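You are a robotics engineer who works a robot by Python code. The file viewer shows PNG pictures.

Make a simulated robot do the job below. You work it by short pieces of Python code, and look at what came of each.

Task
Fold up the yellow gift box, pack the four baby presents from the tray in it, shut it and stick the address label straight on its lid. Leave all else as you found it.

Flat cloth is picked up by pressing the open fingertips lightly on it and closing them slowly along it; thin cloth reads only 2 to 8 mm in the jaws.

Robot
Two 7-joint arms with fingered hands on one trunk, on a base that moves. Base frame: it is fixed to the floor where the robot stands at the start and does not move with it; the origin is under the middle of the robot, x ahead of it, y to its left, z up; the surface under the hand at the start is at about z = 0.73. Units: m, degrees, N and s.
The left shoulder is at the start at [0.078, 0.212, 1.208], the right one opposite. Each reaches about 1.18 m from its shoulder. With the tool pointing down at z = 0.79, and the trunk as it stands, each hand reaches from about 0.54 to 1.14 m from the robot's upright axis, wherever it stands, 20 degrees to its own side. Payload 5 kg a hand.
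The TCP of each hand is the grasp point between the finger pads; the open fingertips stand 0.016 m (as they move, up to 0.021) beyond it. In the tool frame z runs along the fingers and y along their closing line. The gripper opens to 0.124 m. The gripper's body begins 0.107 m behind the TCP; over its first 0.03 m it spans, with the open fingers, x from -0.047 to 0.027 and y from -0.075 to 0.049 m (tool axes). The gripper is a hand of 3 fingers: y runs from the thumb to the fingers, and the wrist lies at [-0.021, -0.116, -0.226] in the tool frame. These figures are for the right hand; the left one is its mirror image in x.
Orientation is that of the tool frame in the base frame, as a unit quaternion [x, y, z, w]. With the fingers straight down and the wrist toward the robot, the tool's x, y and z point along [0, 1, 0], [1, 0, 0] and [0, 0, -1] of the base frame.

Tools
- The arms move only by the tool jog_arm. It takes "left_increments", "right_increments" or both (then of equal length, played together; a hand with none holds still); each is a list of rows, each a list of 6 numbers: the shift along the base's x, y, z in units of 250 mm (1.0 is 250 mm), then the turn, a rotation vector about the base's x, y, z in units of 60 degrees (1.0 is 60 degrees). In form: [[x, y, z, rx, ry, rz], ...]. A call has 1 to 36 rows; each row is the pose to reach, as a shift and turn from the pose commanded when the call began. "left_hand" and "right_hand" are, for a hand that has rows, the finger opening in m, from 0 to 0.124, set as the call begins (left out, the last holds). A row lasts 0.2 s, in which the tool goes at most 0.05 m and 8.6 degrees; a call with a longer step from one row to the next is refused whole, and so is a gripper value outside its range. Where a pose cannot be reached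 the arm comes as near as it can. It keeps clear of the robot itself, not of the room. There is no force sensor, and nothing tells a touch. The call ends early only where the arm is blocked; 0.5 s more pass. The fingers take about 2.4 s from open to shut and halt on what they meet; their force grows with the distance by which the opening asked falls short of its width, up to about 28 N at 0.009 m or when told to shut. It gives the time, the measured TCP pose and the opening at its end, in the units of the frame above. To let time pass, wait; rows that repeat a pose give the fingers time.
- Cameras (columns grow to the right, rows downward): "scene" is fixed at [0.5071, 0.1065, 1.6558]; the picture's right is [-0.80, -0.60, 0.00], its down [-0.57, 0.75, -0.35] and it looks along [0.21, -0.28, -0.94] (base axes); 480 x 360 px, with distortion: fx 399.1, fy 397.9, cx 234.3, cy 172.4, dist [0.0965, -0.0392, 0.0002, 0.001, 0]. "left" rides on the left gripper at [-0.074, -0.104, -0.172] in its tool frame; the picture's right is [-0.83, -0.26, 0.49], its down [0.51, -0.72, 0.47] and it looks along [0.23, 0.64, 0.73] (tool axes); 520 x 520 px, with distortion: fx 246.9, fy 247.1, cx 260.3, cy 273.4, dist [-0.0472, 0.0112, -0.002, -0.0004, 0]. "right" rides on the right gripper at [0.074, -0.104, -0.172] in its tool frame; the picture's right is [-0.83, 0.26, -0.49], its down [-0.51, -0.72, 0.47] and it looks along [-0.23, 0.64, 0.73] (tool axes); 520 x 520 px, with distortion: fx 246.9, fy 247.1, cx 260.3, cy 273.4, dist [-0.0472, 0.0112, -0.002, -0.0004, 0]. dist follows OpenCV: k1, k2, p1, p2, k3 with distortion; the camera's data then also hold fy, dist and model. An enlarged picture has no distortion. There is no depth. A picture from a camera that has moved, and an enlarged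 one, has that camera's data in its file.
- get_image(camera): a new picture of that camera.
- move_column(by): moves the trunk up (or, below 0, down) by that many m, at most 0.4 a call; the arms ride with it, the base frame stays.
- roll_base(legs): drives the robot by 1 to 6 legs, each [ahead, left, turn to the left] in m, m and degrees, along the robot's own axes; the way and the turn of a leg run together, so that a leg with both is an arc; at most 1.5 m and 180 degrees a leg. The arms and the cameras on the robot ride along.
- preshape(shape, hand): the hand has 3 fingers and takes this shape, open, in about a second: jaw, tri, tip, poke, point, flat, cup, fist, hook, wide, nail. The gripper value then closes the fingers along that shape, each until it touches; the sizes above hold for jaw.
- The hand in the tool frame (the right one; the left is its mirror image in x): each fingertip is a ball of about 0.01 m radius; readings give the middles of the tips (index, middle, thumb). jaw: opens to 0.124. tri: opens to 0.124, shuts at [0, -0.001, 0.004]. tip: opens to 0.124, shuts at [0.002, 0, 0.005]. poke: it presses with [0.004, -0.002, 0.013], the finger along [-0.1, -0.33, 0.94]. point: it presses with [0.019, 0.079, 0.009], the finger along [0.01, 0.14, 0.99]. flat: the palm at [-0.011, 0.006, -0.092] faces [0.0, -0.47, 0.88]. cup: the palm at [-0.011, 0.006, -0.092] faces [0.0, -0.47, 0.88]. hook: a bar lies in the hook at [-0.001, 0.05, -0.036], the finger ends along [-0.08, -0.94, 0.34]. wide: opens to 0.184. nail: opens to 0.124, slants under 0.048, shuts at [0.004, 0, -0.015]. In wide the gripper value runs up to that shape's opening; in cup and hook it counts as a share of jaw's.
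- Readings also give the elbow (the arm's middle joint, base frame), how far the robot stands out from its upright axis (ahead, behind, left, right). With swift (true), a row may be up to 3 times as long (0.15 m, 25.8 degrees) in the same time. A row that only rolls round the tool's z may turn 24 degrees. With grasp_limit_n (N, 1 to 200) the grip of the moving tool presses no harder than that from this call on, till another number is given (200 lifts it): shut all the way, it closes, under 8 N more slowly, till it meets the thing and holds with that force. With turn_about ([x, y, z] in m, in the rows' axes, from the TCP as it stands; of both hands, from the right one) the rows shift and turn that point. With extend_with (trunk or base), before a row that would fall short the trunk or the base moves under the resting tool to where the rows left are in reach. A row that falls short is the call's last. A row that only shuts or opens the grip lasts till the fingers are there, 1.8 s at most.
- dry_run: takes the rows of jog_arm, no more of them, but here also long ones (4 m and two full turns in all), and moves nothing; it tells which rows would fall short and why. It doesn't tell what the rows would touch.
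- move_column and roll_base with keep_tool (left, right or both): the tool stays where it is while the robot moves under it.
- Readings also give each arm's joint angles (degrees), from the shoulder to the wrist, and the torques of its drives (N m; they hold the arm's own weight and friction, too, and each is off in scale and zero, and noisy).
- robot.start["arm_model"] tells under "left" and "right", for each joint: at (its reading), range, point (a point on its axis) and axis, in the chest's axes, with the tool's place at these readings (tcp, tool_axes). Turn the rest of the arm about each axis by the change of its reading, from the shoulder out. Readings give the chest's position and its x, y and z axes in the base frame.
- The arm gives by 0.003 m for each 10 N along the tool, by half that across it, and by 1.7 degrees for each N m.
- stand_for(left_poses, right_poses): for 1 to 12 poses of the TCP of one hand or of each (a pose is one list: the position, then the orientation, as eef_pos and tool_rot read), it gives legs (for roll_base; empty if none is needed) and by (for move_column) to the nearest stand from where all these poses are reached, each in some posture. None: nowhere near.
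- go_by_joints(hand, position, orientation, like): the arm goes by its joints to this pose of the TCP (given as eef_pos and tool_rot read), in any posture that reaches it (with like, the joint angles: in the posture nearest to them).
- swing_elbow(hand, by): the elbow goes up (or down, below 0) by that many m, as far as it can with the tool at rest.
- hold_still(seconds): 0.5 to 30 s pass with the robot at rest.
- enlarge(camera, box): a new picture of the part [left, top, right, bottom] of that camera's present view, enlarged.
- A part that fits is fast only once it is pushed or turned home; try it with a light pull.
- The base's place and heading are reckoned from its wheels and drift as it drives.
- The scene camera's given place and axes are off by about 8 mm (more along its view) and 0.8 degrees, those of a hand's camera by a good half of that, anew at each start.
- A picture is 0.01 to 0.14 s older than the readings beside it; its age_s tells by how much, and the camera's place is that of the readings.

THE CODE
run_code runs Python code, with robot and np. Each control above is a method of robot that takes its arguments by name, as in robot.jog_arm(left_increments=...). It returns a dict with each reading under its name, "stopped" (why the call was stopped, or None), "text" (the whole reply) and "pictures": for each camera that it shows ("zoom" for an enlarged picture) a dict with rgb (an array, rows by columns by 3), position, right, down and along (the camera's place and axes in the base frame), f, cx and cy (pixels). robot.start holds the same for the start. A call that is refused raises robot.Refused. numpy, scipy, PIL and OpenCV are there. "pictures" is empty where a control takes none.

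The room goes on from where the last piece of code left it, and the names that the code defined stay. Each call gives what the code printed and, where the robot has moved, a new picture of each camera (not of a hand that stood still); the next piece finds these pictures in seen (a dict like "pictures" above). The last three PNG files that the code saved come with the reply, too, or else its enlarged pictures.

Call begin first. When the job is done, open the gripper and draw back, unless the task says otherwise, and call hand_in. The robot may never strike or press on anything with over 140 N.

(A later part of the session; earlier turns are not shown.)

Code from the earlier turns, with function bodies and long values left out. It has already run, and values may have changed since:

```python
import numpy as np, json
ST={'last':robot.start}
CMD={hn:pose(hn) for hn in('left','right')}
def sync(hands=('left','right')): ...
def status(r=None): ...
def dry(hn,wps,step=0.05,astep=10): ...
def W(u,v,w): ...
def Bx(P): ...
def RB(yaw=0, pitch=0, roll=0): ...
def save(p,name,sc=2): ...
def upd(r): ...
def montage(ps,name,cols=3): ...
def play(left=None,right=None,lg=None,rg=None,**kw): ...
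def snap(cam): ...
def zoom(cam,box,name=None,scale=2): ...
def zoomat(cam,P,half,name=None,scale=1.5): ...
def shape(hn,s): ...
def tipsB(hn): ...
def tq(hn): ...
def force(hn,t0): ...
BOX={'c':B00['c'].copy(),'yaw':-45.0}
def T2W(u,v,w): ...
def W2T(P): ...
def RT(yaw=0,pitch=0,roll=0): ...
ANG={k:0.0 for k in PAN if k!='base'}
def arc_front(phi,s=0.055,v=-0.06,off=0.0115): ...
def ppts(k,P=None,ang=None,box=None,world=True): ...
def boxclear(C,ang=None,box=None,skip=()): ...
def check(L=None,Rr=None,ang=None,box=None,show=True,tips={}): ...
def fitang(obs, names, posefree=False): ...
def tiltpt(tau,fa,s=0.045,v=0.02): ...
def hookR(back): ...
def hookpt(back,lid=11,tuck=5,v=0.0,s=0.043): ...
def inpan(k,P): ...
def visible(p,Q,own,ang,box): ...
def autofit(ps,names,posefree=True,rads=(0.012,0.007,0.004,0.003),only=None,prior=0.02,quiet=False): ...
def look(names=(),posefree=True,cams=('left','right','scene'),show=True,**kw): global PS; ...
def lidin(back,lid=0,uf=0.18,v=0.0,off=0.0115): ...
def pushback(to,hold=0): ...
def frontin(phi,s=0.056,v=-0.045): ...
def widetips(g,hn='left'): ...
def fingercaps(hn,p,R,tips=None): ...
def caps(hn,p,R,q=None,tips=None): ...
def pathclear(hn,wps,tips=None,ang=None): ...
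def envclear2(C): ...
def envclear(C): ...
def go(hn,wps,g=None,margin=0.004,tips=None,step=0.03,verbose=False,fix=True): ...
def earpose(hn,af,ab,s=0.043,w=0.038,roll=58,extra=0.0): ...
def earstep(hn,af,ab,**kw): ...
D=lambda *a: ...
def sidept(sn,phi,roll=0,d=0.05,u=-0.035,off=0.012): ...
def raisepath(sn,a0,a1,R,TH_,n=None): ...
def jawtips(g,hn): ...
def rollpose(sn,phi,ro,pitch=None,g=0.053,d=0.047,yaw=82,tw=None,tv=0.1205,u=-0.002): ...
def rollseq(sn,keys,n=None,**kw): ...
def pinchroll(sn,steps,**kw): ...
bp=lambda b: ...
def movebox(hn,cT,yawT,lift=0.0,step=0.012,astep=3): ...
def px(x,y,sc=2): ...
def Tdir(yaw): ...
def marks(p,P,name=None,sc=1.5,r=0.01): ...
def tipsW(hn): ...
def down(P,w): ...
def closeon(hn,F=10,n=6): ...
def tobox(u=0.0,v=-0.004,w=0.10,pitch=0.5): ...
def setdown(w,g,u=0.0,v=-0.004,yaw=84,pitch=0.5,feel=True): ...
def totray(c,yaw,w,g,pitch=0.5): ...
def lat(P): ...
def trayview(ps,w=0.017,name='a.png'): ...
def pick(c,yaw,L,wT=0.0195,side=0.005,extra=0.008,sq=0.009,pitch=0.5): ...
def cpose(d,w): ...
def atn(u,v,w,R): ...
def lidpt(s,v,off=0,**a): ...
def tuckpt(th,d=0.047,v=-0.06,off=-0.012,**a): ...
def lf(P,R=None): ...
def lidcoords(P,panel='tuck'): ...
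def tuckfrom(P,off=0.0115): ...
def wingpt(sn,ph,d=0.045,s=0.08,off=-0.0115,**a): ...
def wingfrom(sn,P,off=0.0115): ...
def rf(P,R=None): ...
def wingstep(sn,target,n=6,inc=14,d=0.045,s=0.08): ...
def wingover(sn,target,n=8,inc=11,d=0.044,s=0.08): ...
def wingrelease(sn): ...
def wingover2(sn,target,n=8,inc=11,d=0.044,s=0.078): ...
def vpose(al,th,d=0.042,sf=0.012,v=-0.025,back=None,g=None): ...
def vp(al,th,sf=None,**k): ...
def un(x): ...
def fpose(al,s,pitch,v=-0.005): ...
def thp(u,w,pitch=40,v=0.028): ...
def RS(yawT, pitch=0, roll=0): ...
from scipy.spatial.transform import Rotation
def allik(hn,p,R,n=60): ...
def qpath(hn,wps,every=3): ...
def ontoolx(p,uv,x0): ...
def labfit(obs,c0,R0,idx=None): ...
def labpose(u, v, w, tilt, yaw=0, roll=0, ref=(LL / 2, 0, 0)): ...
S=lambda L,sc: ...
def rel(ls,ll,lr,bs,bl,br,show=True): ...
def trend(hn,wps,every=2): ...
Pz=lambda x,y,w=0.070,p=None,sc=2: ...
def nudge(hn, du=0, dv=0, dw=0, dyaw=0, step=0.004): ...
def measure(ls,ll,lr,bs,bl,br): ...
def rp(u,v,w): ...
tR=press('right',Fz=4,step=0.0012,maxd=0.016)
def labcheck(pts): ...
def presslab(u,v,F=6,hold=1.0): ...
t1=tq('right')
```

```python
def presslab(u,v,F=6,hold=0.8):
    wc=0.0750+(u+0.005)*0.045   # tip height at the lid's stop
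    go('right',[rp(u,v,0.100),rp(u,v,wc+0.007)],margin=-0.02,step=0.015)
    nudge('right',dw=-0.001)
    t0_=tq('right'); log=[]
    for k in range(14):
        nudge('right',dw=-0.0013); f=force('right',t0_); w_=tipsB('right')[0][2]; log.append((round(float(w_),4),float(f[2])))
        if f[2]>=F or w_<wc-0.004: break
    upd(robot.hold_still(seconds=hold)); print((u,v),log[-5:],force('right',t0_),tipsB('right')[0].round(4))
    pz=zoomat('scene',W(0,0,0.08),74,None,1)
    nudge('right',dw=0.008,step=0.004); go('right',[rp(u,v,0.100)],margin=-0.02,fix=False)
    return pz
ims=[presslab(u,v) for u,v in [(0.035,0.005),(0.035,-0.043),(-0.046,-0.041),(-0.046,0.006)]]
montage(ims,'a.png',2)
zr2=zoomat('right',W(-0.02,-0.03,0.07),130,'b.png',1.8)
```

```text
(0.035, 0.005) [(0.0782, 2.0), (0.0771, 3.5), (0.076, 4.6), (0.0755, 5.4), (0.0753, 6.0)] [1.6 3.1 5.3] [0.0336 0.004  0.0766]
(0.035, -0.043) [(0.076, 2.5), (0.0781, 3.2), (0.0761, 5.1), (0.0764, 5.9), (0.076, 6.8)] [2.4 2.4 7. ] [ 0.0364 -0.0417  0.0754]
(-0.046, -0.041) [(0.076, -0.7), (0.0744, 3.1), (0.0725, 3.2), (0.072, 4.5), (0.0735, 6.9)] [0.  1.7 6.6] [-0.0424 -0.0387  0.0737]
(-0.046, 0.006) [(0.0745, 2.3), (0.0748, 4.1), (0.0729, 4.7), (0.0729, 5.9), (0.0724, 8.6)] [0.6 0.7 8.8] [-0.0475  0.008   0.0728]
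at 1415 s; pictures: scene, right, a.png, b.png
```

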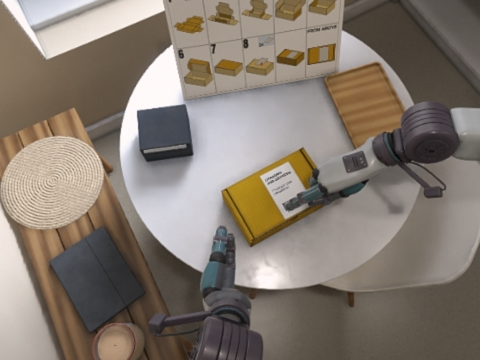

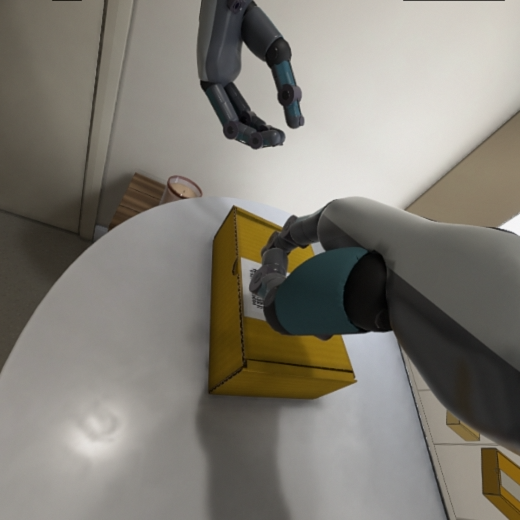

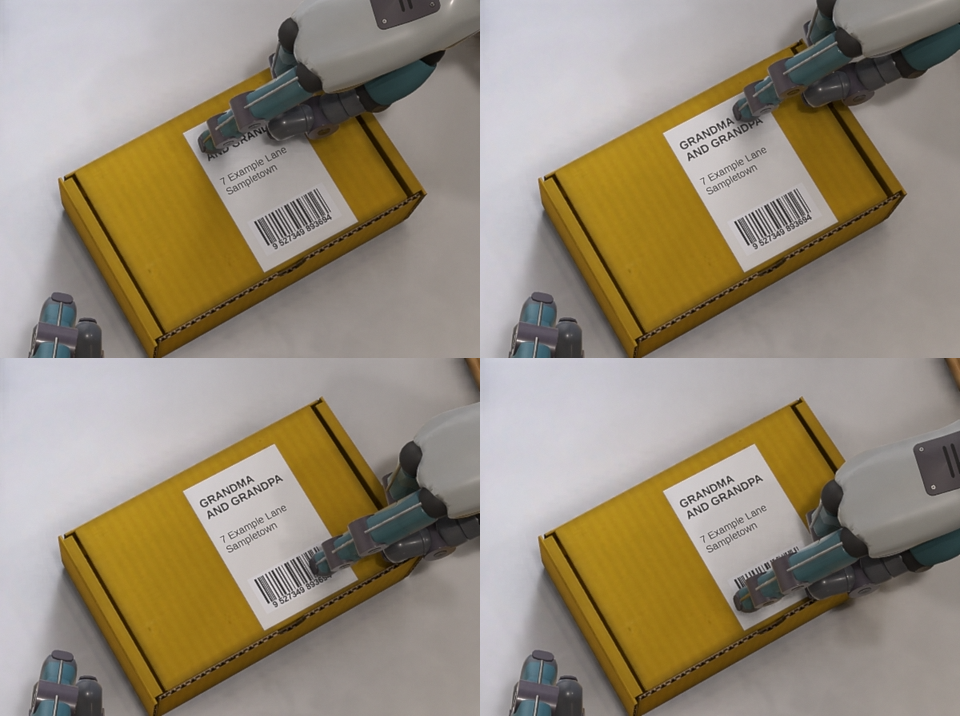

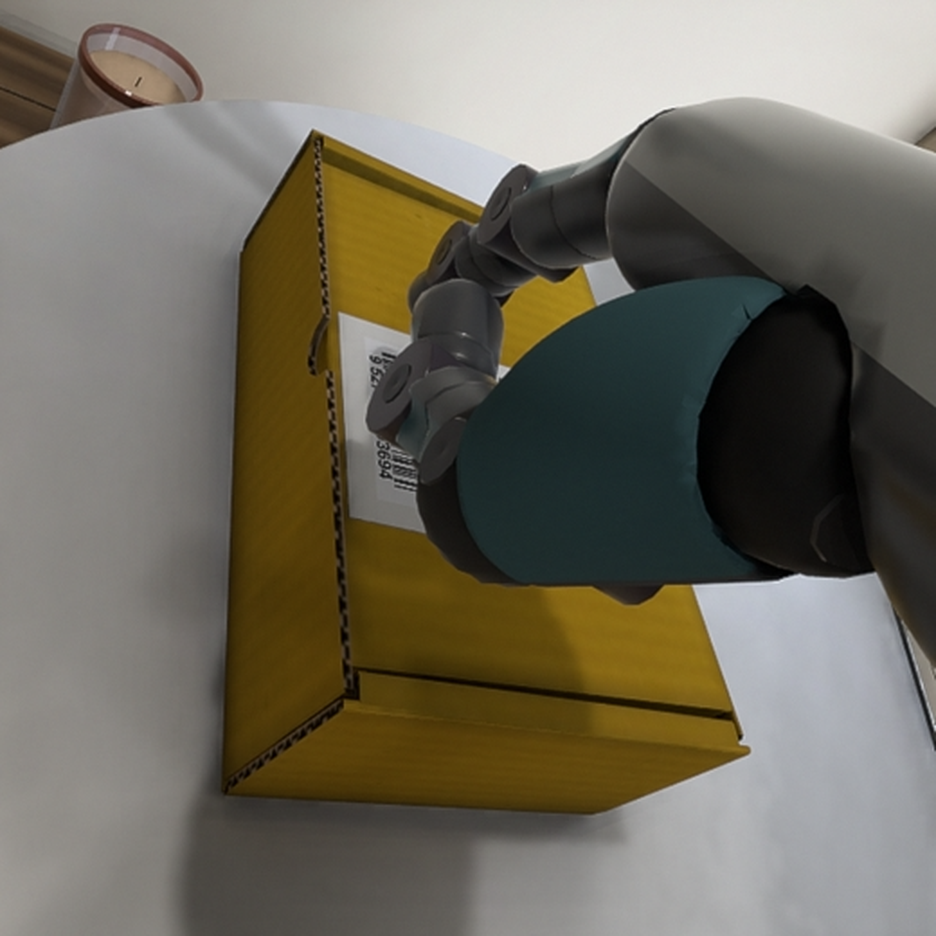

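```python
go('right',[rp(-0.015,-0.018,0.100),rp(-0.015,-0.018,0.082)],margin=-0.02,step=0.015)
nudge('right',dw=-0.001); t0_=tq('right')
for k in range(14):
    nudge('right',dw=-0.0013); f=force('right',t0_); w_=tipsB('right')[0]
    if f[2]>=10 or w_[2]<0.070: break
print(f,w_.round(4)); upd(robot.hold_still(seconds=1.0))
za=zoomat('scene',W(0,0,0.08),74,'a.png',2)
for k in range(4):
    nudge('right',du=0.006,dw=0.0003,step=0.003); print(force('right',t0_),tipsB('right')[0].round(4))
zb=zoomat('scene',W(0,0,0.08),74,'b.png',2)
nudge('right',dw=0.010,step=0.004); nudge('right',dw=0.03,step=0.015)
zs=zoomat('scene',W(0,0,0.08),74,'c.png',2)
```

```text
[ 1.   1.2 11. ] [-0.0118 -0.0191  0.0747]
[-1.9  1.5 10.6] [-0.0096 -0.0184  0.0747]
[-2.8  0.5 11.7] [-0.0028 -0.0198  0.0738]
[-1.7  0.7 10.4] [ 0.0049 -0.0179  0.0726]
[-1.1  1.7  9.8] [ 0.011  -0.0174  0.0743]
at 1433 s; pictures: scene, right, a.png, b.png, c.png
```

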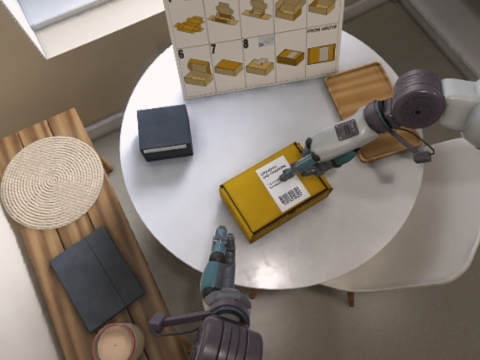

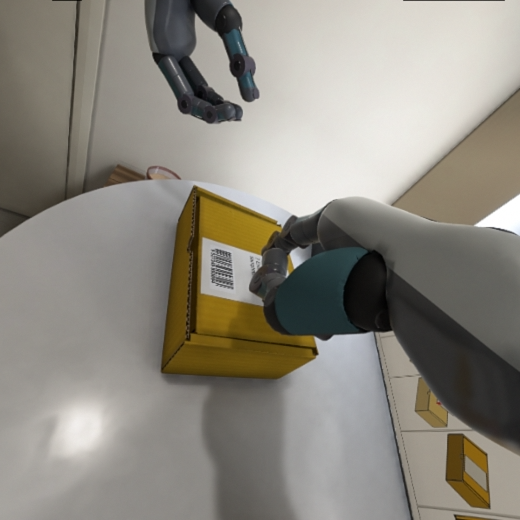

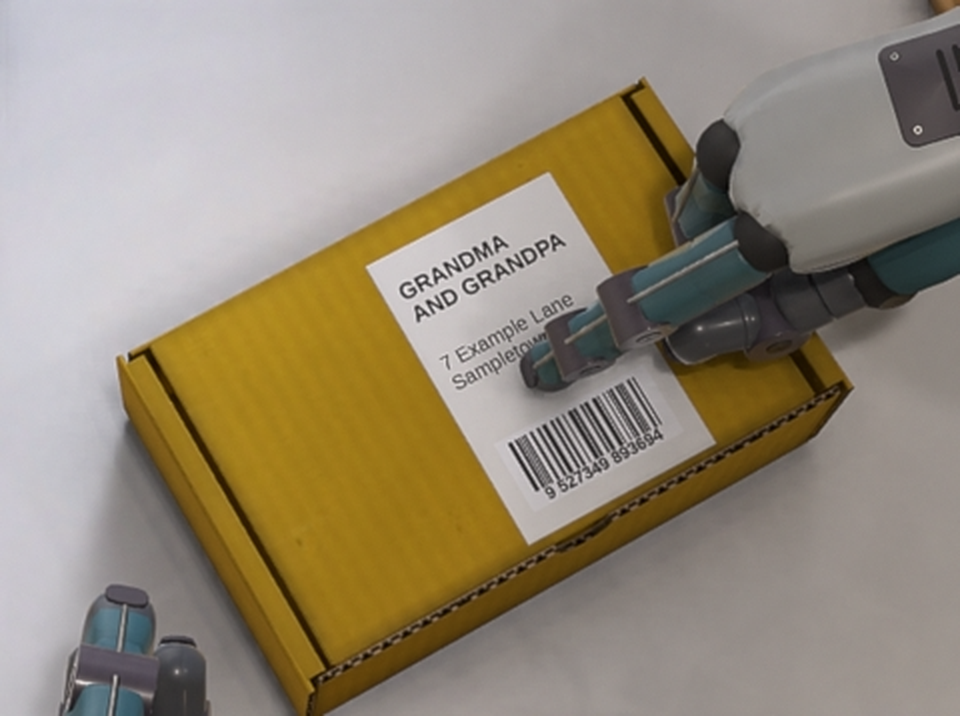

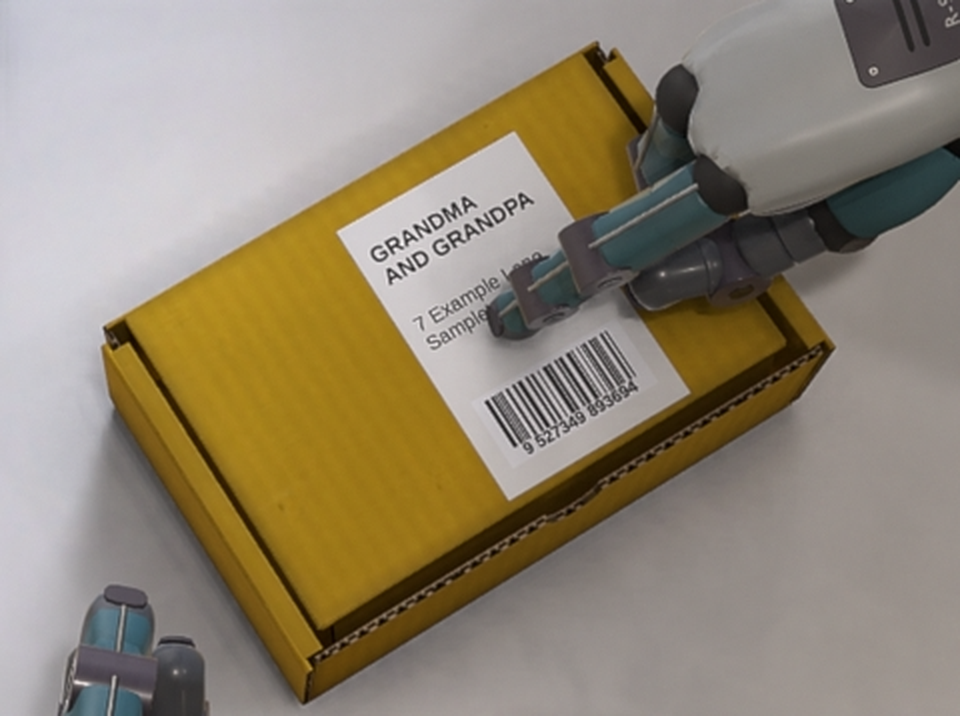

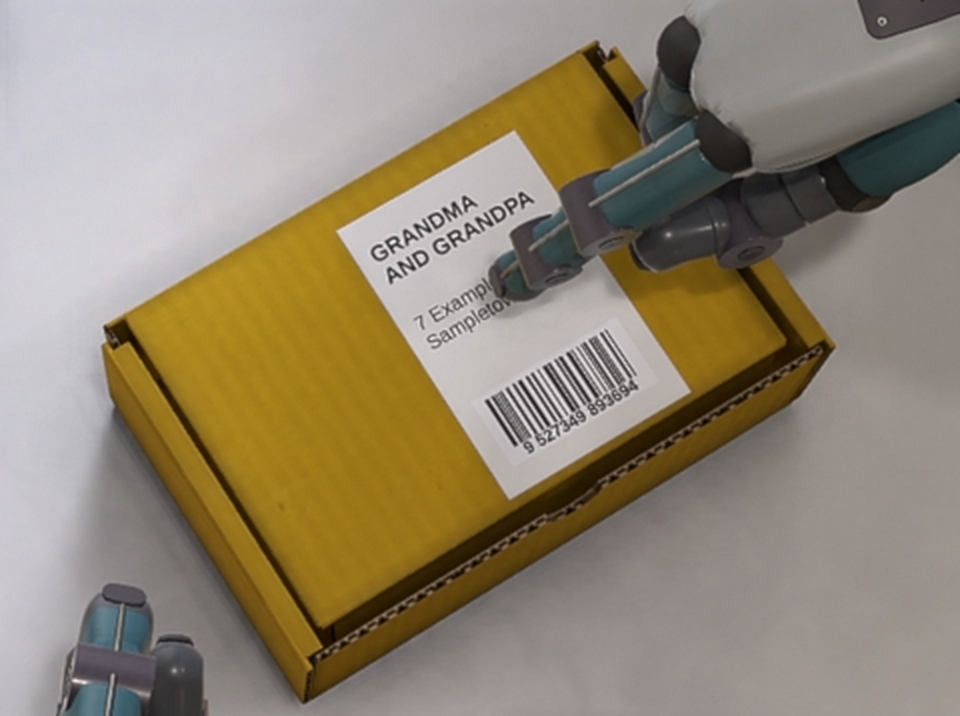

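```python
cn=np.array([Bx(Pz(*a,0.069)) for a in [(102,346),(620,48),(834,347),(307,659)]]); print(cn.round(4))
dy=np.degrees(np.mean([np.arctan2(-(cn[0,0]-cn[1,0]),cn[0,1]-cn[1,1]),np.arctan2(-(cn[3,0]-cn[2,0]),cn[3,1]-cn[2,1])]))
c_=W(*cn.mean(0)[:2],0); BOX['c']=c_; BOX['yaw']+=float(dy); print(dy,W2T(c_))
print('lid',np.array([Bx(Pz(*a,0.068)) for a in [(127,318),(580,56),(787,342),(321,627)]]).round(4))
ANG.update(front=90,back=84,lid=97,tuck=95)
RW=RB(0,5)
go('right',[(W(0.0,-0.07,0.16),RB(45,8)),(W(0.0,0.0,0.17),RW)],verbose=True)
status()
look(['front','back','lid'],prior=0.05,only=['front','back','lid','sideL','sideR','stripL','stripR','base'],rads=(0.005,0.003,0.003))
```

```text
[[ 0.0732  0.1127  0.069 ]
 [ 0.0811 -0.1081  0.069 ]
 [-0.0535 -0.1122  0.069 ]
 [-0.059   0.1046  0.069 ]]
1.759249053825342 [0.0331 0.0197 0.    ]
lid [[ 0.071   0.0985  0.068 ]
 [ 0.0726 -0.0955  0.068 ]
 [-0.0572 -0.0967  0.068 ]
 [-0.0592  0.0975  0.068 ]]
right box (0.037, 'index', 'lid', 0) env (0.105, 'index', 'table') hands (np.float64(0.116), 'cam', 'wrist') ikerr 0.0 n 16
left [0.6303 0.0045 0.9018] err [-0.0007 -0.0017  0.0003] aerr [-0.3 -0.1  0. ] gap 0.0113 q [90.3, 73.9, -70.8, 115.1, 67.4, -47.4, -161.7] elb [0.3097 0.5418 1.1221] wallgap 0.189
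right [ 0.6167 -0.1733  0.9026] err [0.0009 0.001  0.0011] aerr [-0.  -0.1  0.3] gap 0.119 q [116.2, 12.1, -93.7, 86.7, 44.9, -72.4, 77.4] elb [ 0.1553 -0.4389  1.1574] wallgap 1.142
t 1436.5 stopped None
{'front': 91.3, 'back': 88.9, 'lid': 91.0} T [0.0308 0.0215] 23.16 n 190 med mm 0.69
at 1436 s; pictures: scene, right, a.png
```

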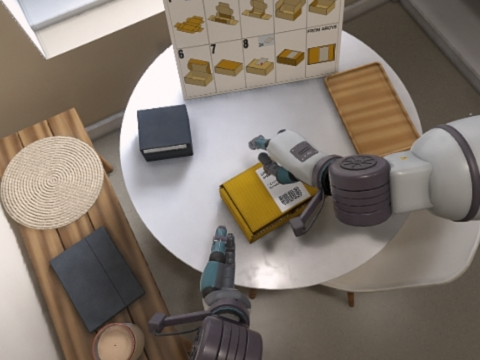

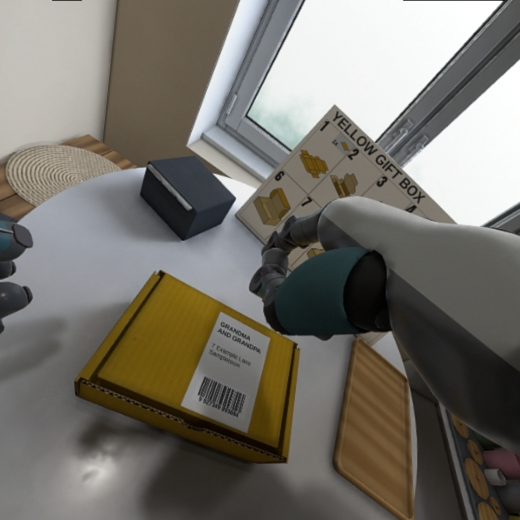

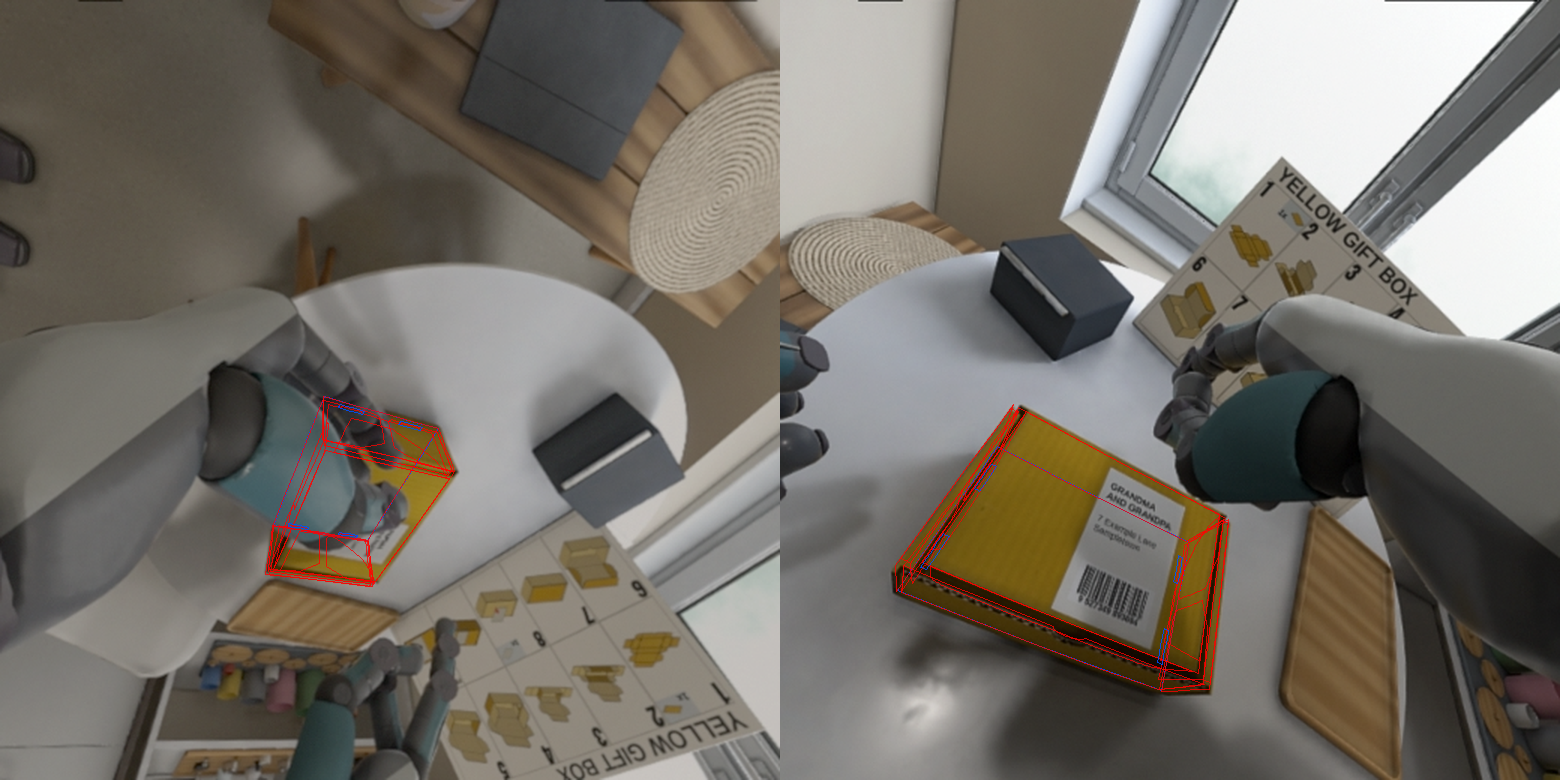

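```python
BOX['c']=c_; BOX['yaw']=-45+22.5; ANG.update(front=90,back=84,lid=97,tuck=95)
go('right',[(W(0.0,-0.06,0.19),RB(0,5))],verbose=True)
wpsL=[(T2W(-0.02,0.20,0.20),RS(10,25)),(T2W(-0.07,0.21,0.19),RT(-28,10))]
trend('left',wpsL,3); print(pathclear('left',wpsL)); print(dry('left',wpsL,astep=6))
```

```text
right box (0.1, 'index', 'lid', 0) env (0.17, 'index', 'table') hands (np.float64(0.126), 'cam', 'wrist') ikerr 0.0001 n 5
0 [  92.   72.  -70.  114.   66.  -52. -158.] 0.0 [0.32 0.53 1.12] (0.038, 'fore', 'wall') (np.float64(0.152), 'wrist', 'cam')
3 [  96.   66.  -70.  109.   65.  -63. -149.] 0.0 [0.35 0.49 1.11] (0.062, 'fore', 'wall') (np.float64(0.109), 'wrist', 'cam')
6 [  98.   61.  -69.  104.   66.  -71. -140.] 0.0 [0.37 0.46 1.11] (0.083, 'fore', 'wall') (np.float64(0.085), 'wrist', 'cam')
9 [  98.   60.  -67.  102.   70.  -73. -129.] 0.0 [0.38 0.45 1.11] (0.088, 'fore', 'wall') (np.float64(0.088), 'wrist', 'cam')
12 [  98.   60.  -65.  100.   74.  -74. -118.] 0.0 [0.38 0.45 1.11] (0.091, 'fore', 'wall') (np.float64(0.097), 'wrist', 'cam')
15 [  97.   59.  -63.   98.   79.  -74. -107.] 0.0 [0.38 0.44 1.1 ] (0.093, 'fore', 'wall') (np.float64(0.11), 'wrist', 'cam')
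18 [ 96.  59. -61.  96.  83. -73. -97.] 0.0 [0.38 0.44 1.1 ] (0.094, 'fore', 'wall') (np.float64(0.119), 'palm', 'cam')
21 [ 95.  59. -59.  94.  86. -71. -86.] 0.0 [0.38 0.45 1.1 ] (0.092, 'fore', 'wall') (np.float64(0.114), 'palm', 'cam')
24 [ 94.  60. -58.  93.  90. -69. -76.] 0.0 [0.37 0.45 1.09] (0.089, 'fore', 'wall') (np.float64(0.115), 'palm', 'cam')
27 [ 92.  61. -56.  92.  93. -66. -65.] 0.0 [0.37 0.46 1.09] (0.084, 'fore', 'wall') (np.float64(0.123), 'palm', 'cam')
30 [ 91.  62. -55.  91.  95. -62. -54.] 0.0 [0.36 0.47 1.09] (0.077, 'fore', 'wall') (np.float64(0.136), 'palm', 'cam')
33 [ 89.  64. -54.  91.  97. -58. -42.] 0.0 [0.35 0.48 1.09] (0.069, 'fore', 'wall') (np.float64(0.153), 'palm', 'cam')
36 [ 86.  66. -53.  92.  98. -53. -30.] 0.0 [0.34 0.5  1.09] (0.06, 'fore', 'wall') (np.float64(0.173), 'palm', 'cam')
((0.089, 'middle', 'sideL', 0), (0.038, 'fore', 'wall'), (np.float64(0.085), 'wrist', 'cam'), np.float64(4.751709454314434e-06), 37)
every row is in reach
left fingertips at the last pose, as now bent (base frame): [[0.673, 0.015, 0.921], [0.696, 0.022, 0.921], [0.672, 0.047, 0.917]]
at 1439 s; pictures: scene, right
```

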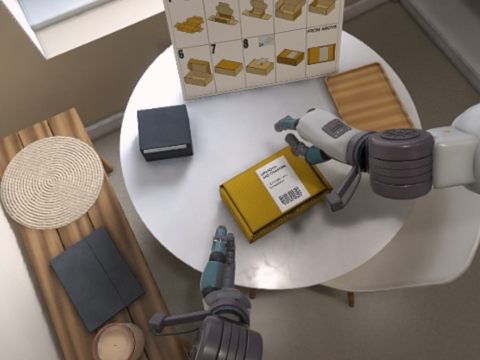

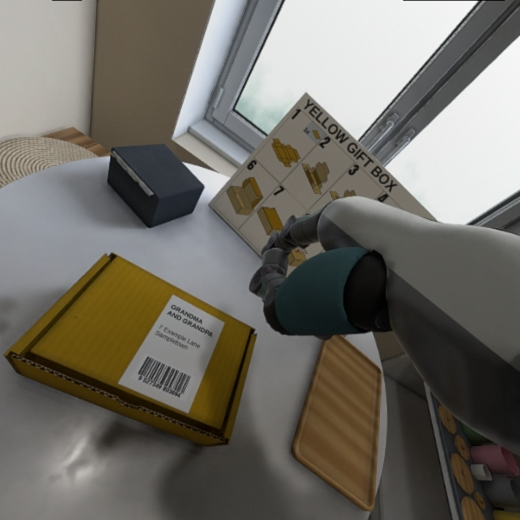

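```python
Ra,Rb=wpsL[0][1],wpsL[1][1]; Rm=Rotation.from_rotvec((Rb*Ra.inv()).as_rotvec()*0.5)*Ra
go('left',[wpsL[0],(T2W(-0.04,0.205,0.195),Rm)],verbose=True)
upd(robot.swing_elbow(hand='left',by=-0.12)); sync(['left']); status()
go('left',[(T2W(-0.06,0.21,0.18),RT(-28,10))],verbose=True); status()
shape('right','wide')
play(right=[CMD['right']]*2,rg=0.175,grasp_limit_n=200)
print(ST['last']['right_fingertips'],ST['last']['right_finger_gap'])
for g in (0.175,0.145,0.135): print(g,widetips(g,'right').round(4).tolist())
for c in ('left','right'):
    p_=snap(c); save(p_,c+'.png',1.6)
```

```text
left box (0.088, 'middle', 'sideL', 0) env (0.038, 'fore', 'wall') hands (np.float64(0.085), 'wrist', 'cam') ikerr 0.0 n 22
left [0.6955 0.0082 0.9262] err [0. 0. 0.] aerr [0. 0. 0.] gap 0.0113 q [77.0, 46.2, -27.0, 93.3, 70.6, -90.0, -92.2] elb [0.3648 0.3838 0.979 ] wallgap 0.309
right [ 0.5925 -0.2295  0.9207] err [-0.0004  0.0003 -0.0008] aerr [0.  0.2 0.5] gap 0.119 q [117.3, 18.7, -92.9, 91.0, 46.8, -71.7, 74.5] elb [ 0.1212 -0.481   1.1672] wallgap 1.195
t 1444.1 stopped None
left box (0.124, 'index', 'sideL', 4) env (0.157, 'fore', 'wall') hands (np.float64(0.114), 'palm', 'cam') ikerr 0.0 n 15
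left [0.6843 0.0273 0.9122] err [-0.0003  0.0012  0.0007] aerr [0.2 0.2 0.3] gap 0.0113 q [64.9, 42.9, -8.5, 90.9, 73.2, -79.9, -32.0] elb [0.3214 0.3912 0.918 ] wallgap 0.321
right [ 0.5934 -0.23    0.9192] err [ 0.0005 -0.0002 -0.0023] aerr [0.  0.2 0.5] gap 0.119 q [117.3, 18.7, -92.9, 91.0, 46.8, -71.7, 74.5] elb [ 0.1212 -0.481   1.1672] wallgap 1.195
t 1447.0 stopped None
wide [[0.0087, 0.1013, -0.0189], [-0.0143, 0.099, -0.0164], [0.0045, -0.0998, -0.0165]] 0.1533 None
[[0.0095, 0.0958, -0.0143], [-0.0158, 0.0963, -0.0145], [-0.0001, -0.0979, -0.0158]] 0.1732
0.175 [[0.0084, 0.095, -0.0139], [-0.0156, 0.096, -0.0138], [0.0, -0.0966, -0.0134]]
0.145 [[0.0088, 0.0816, -0.0023], [-0.016, 0.0826, -0.0014], [-0.0003, -0.0828, -0.0029]]
0.135 [[0.0077, 0.0771, 0.0008], [-0.0156, 0.0781, 0.0023], [-0.0001, -0.0773, -0.0004]]
at 1449 s; pictures: scene, right, left, left.png, right.png
```

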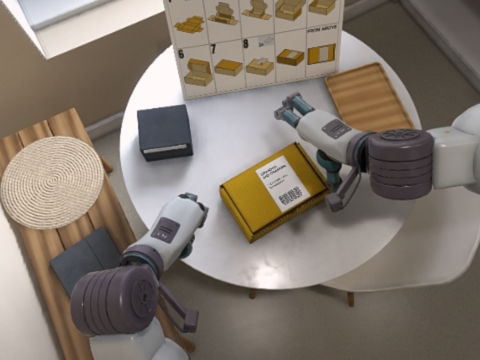

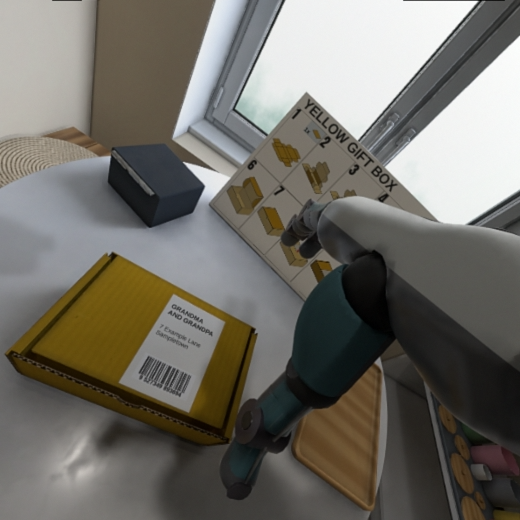

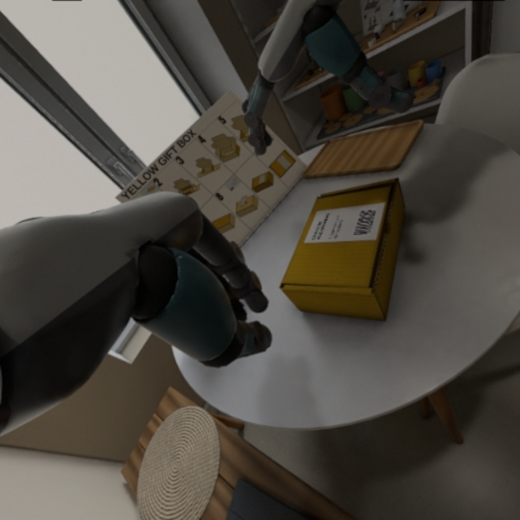

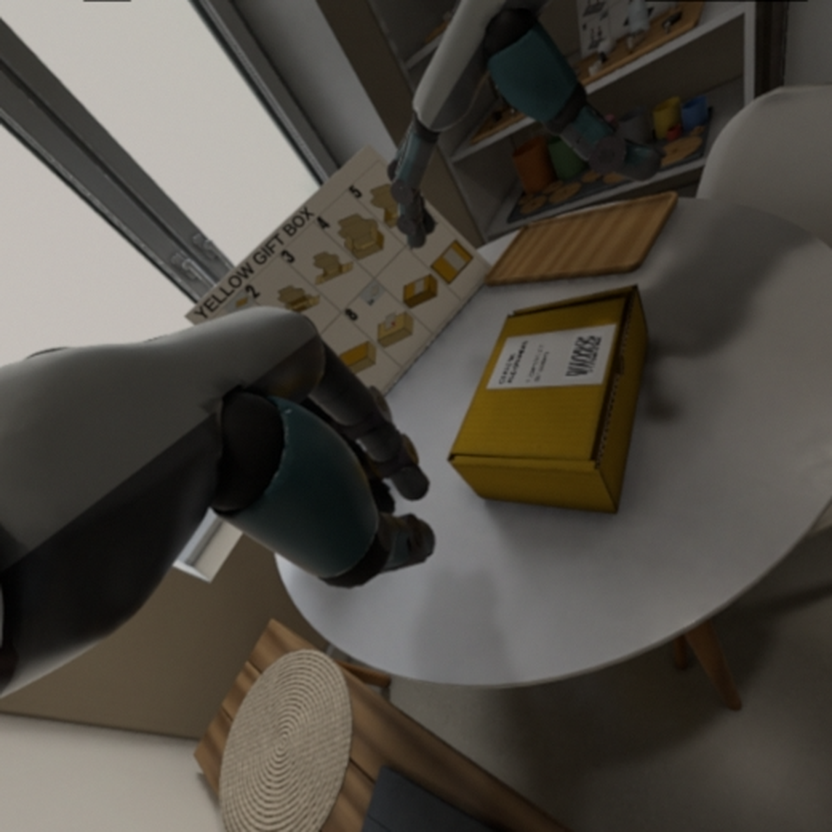

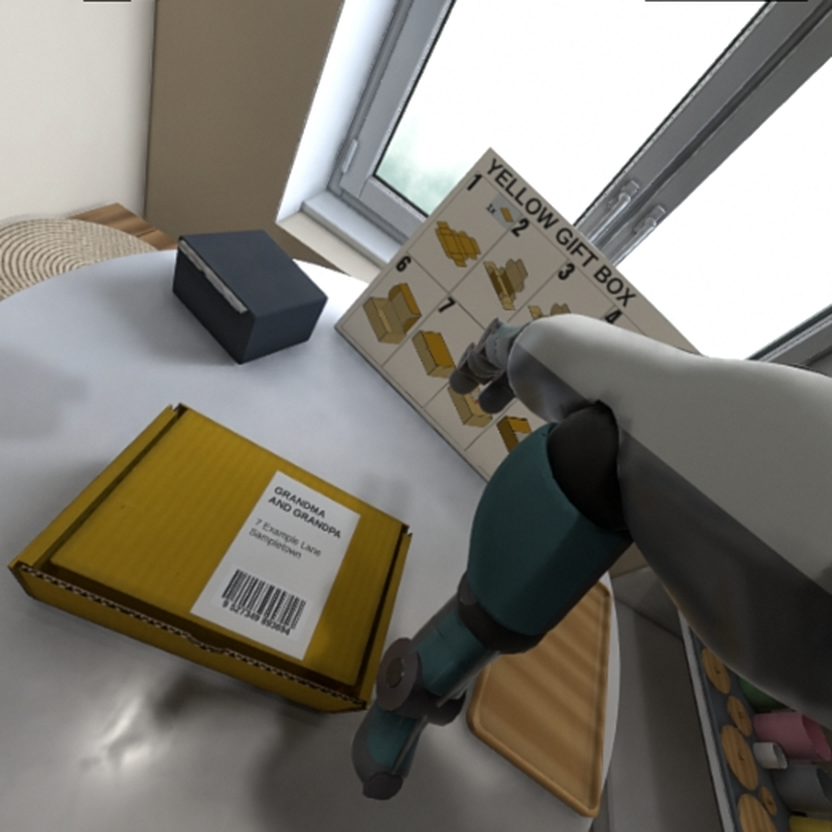

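```python
RW=RB(0,2)
go('right',[(W(0.003,-0.026,0.13),RW),(W(0.003,-0.026,0.057),RW)],verbose=True,margin=-0.002,step=0.02)
print(tipsB('right')); status()
zoomat('left',W(0,0,0.06),75,'a.png',1.6)
play(right=[CMD['right']]*3,rg=0.152,grasp_limit_n=6); print(ST['last']['right_finger_gap'],tipsB('right'))
zoomat('left',W(0,0,0.06),75,'b.png',1.6)
```

```text
right box (0.013, 'index', 'lid', 9) env (0.057, 'thumb', 'table') hands (np.float64(0.132), 'cam', 'palm') ikerr 0.0002 n 10
[[ 0.1001 -0.018   0.0738]
 [ 0.1005 -0.0431  0.073 ]
 [-0.0935 -0.0256  0.0684]]
left [0.6845 0.0275 0.9122] err [-0.0001  0.0014  0.0007] aerr [ 0.3 -0.2  0.3] gap 0.0113 q [64.9, 42.9, -8.5, 91.0, 73.1, -79.8, -32.1] elb [0.3214 0.3912 0.918 ] wallgap 0.321
right [ 0.6102 -0.2006  0.7869] err [ 0.0016 -0.0011 -0.0016] aerr [ 0.2  0.1 -0.5] gap 0.1732 q [109.0, 12.7, -96.6, 81.7, 41.7, -66.4, 77.2] elb [ 0.1451 -0.4402  1.0976] wallgap 1.148
t 1451.6 stopped None
0.1521 [[ 0.0902 -0.0176  0.0632]
 [ 0.0906 -0.0417  0.0623]
 [-0.0818 -0.0256  0.0586]]
at 1453 s; pictures: scene, right, a.png, b.png
```

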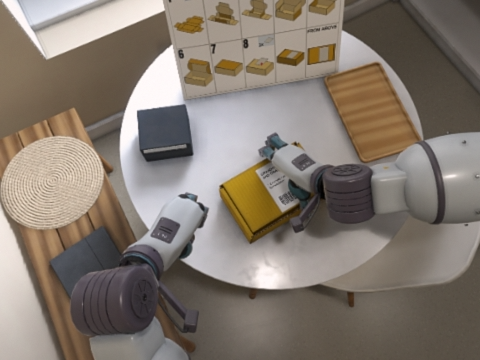

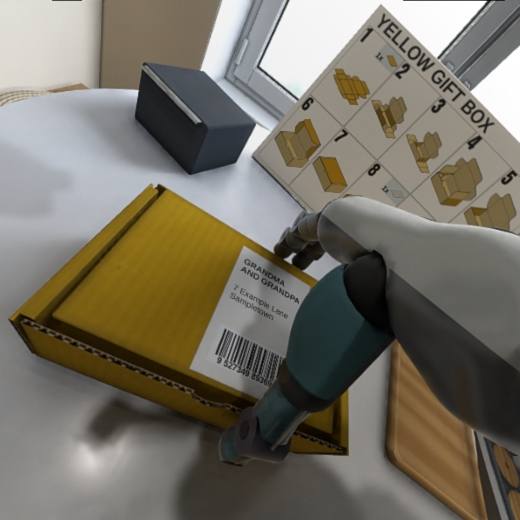

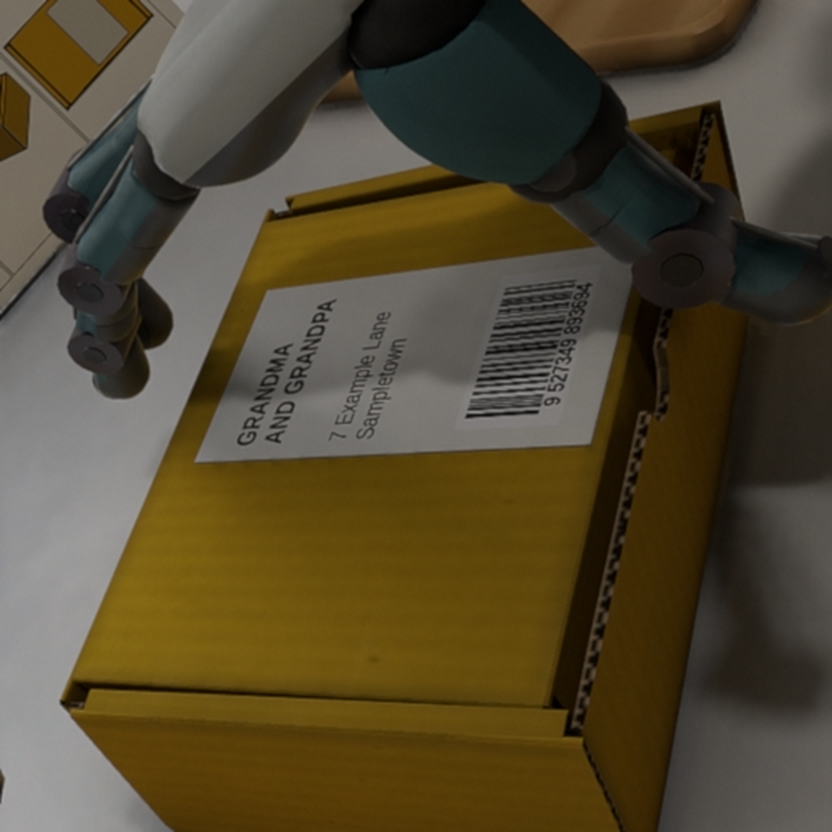

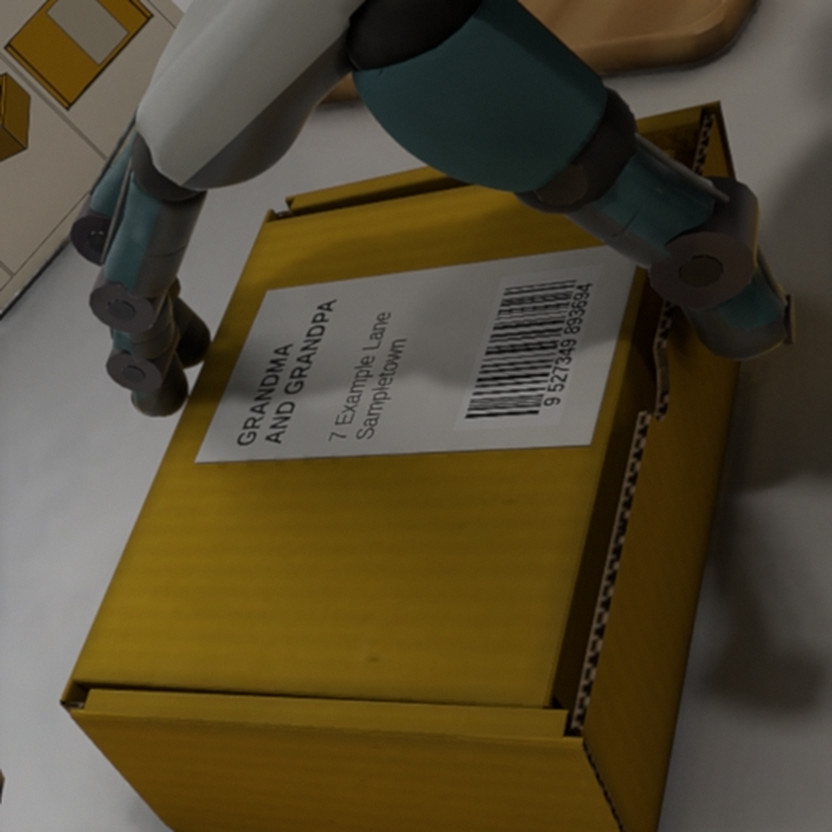

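```python
nudge('right',dw=0.004,du=-0.001)
gs=[]
r=play(right=[CMD['right']]*3,rg=0.122,grasp_limit_n=6); gs.append(r['right_finger_gap'])
for k in range(4):
    r=play(right=[CMD['right']]*3); gs.append(r['right_finger_gap'])
    if abs(gs[-1]-gs[-2])<0.0005: break
print(gs,tipsB('right'))
zoomat('left',W(0,0,0.06),75,'b.png',1.6)
zs=zoomat('scene',W(0,0,0.08),74,'c.png',2)
```

```text
[0.1362, 0.1362] [[ 0.0782 -0.0185  0.0618]
 [ 0.0781 -0.0428  0.0607]
 [-0.0741 -0.0259  0.0587]]
at 1456 s; pictures: scene, right, b.png, c.png
```

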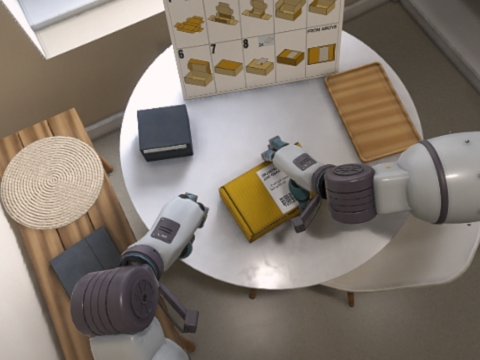

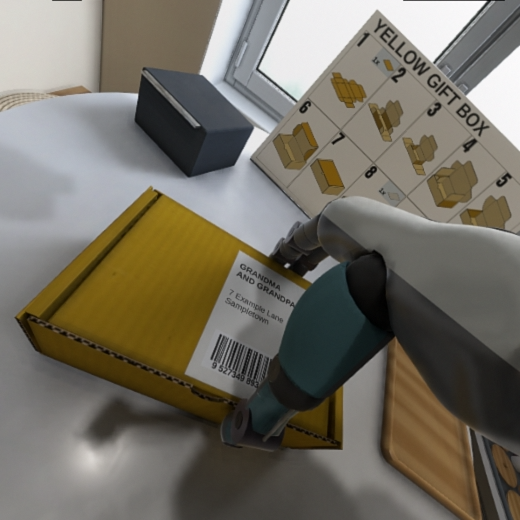

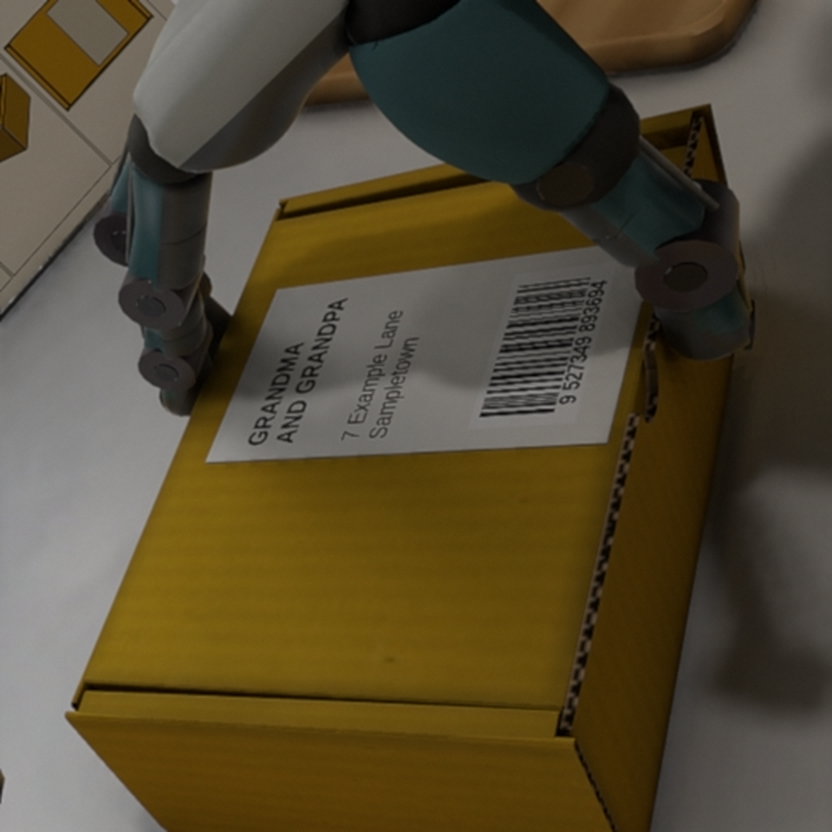

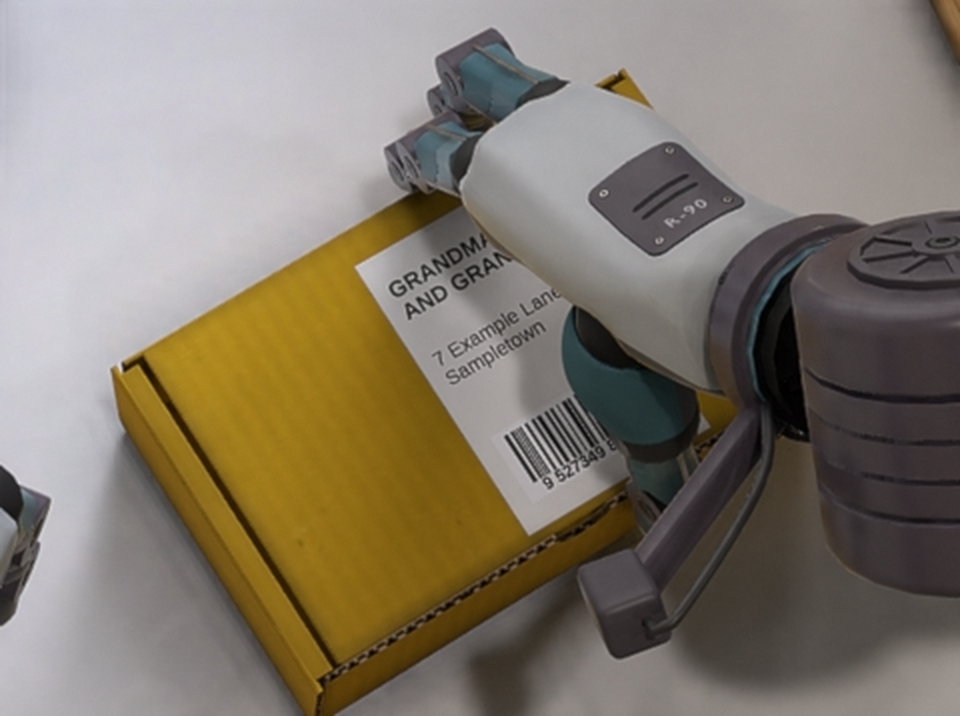

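```python
upd(robot.hold_still(seconds=1.0))
play(right=[CMD['right']]*4,rg=0.165,grasp_limit_n=200); print(ST['last']['right_finger_gap'],tipsB('right'))
nudge('right',dw=0.05,step=0.015)
ANG.update(front=90,back=90,lid=92.5,tuck=90)
go('right',[(W(-0.02,-0.05,0.18),RB(0,5)),(W(-0.07,-0.17,0.20),RB(25,10))],verbose=True)
shape('right','jaw')
upd(robot.hold_still(seconds=3.0)); status()
zl=zoomat('left',W(0,0,0.05),75,'a.png',1.8)
zr2=zoomat('right',W(0,0,0.05),80,'b.png',1.8)
zs=zoomat('scene',W(0,0,0.06),76,'c.png',2)
```

```text
0.164 [[ 0.095  -0.0185  0.0728]
 [ 0.0946 -0.0443  0.0716]
 [-0.0889 -0.0266  0.0669]]
right box (0.052, 'thumb', 'front', 0) env (0.115, 'thumb', 'table') hands (np.float64(0.138), 'cam', 'palm') ikerr 0.0001 n 15
jaw [[0.0087, 0.0703, 0.0042], [-0.0152, 0.0729, 0.0037], [0.0013, -0.073, 0.002]] 0.1162 None
left [0.6845 0.0275 0.9122] err [-0.0001  0.0014  0.0007] aerr [ 0.3 -0.2  0.3] gap 0.0113 q [64.8, 42.9, -8.6, 90.9, 73.1, -79.8, -32.1] elb [0.3219 0.3942 0.9231] wallgap 0.318
right [ 0.4881 -0.3051  0.933 ] err [ 0.002  -0.0005  0.0015] aerr [ 0.   0.  -0.1] gap 0.1152 q [118.3, 40.2, -94.8, 108.2, 51.2, -50.3, 52.3] elb [-0.0256 -0.5894  1.1786] wallgap 1.355
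t 1467.5 stopped None
at 1469 s; pictures: scene, right, a.png, b.png, c.png
```

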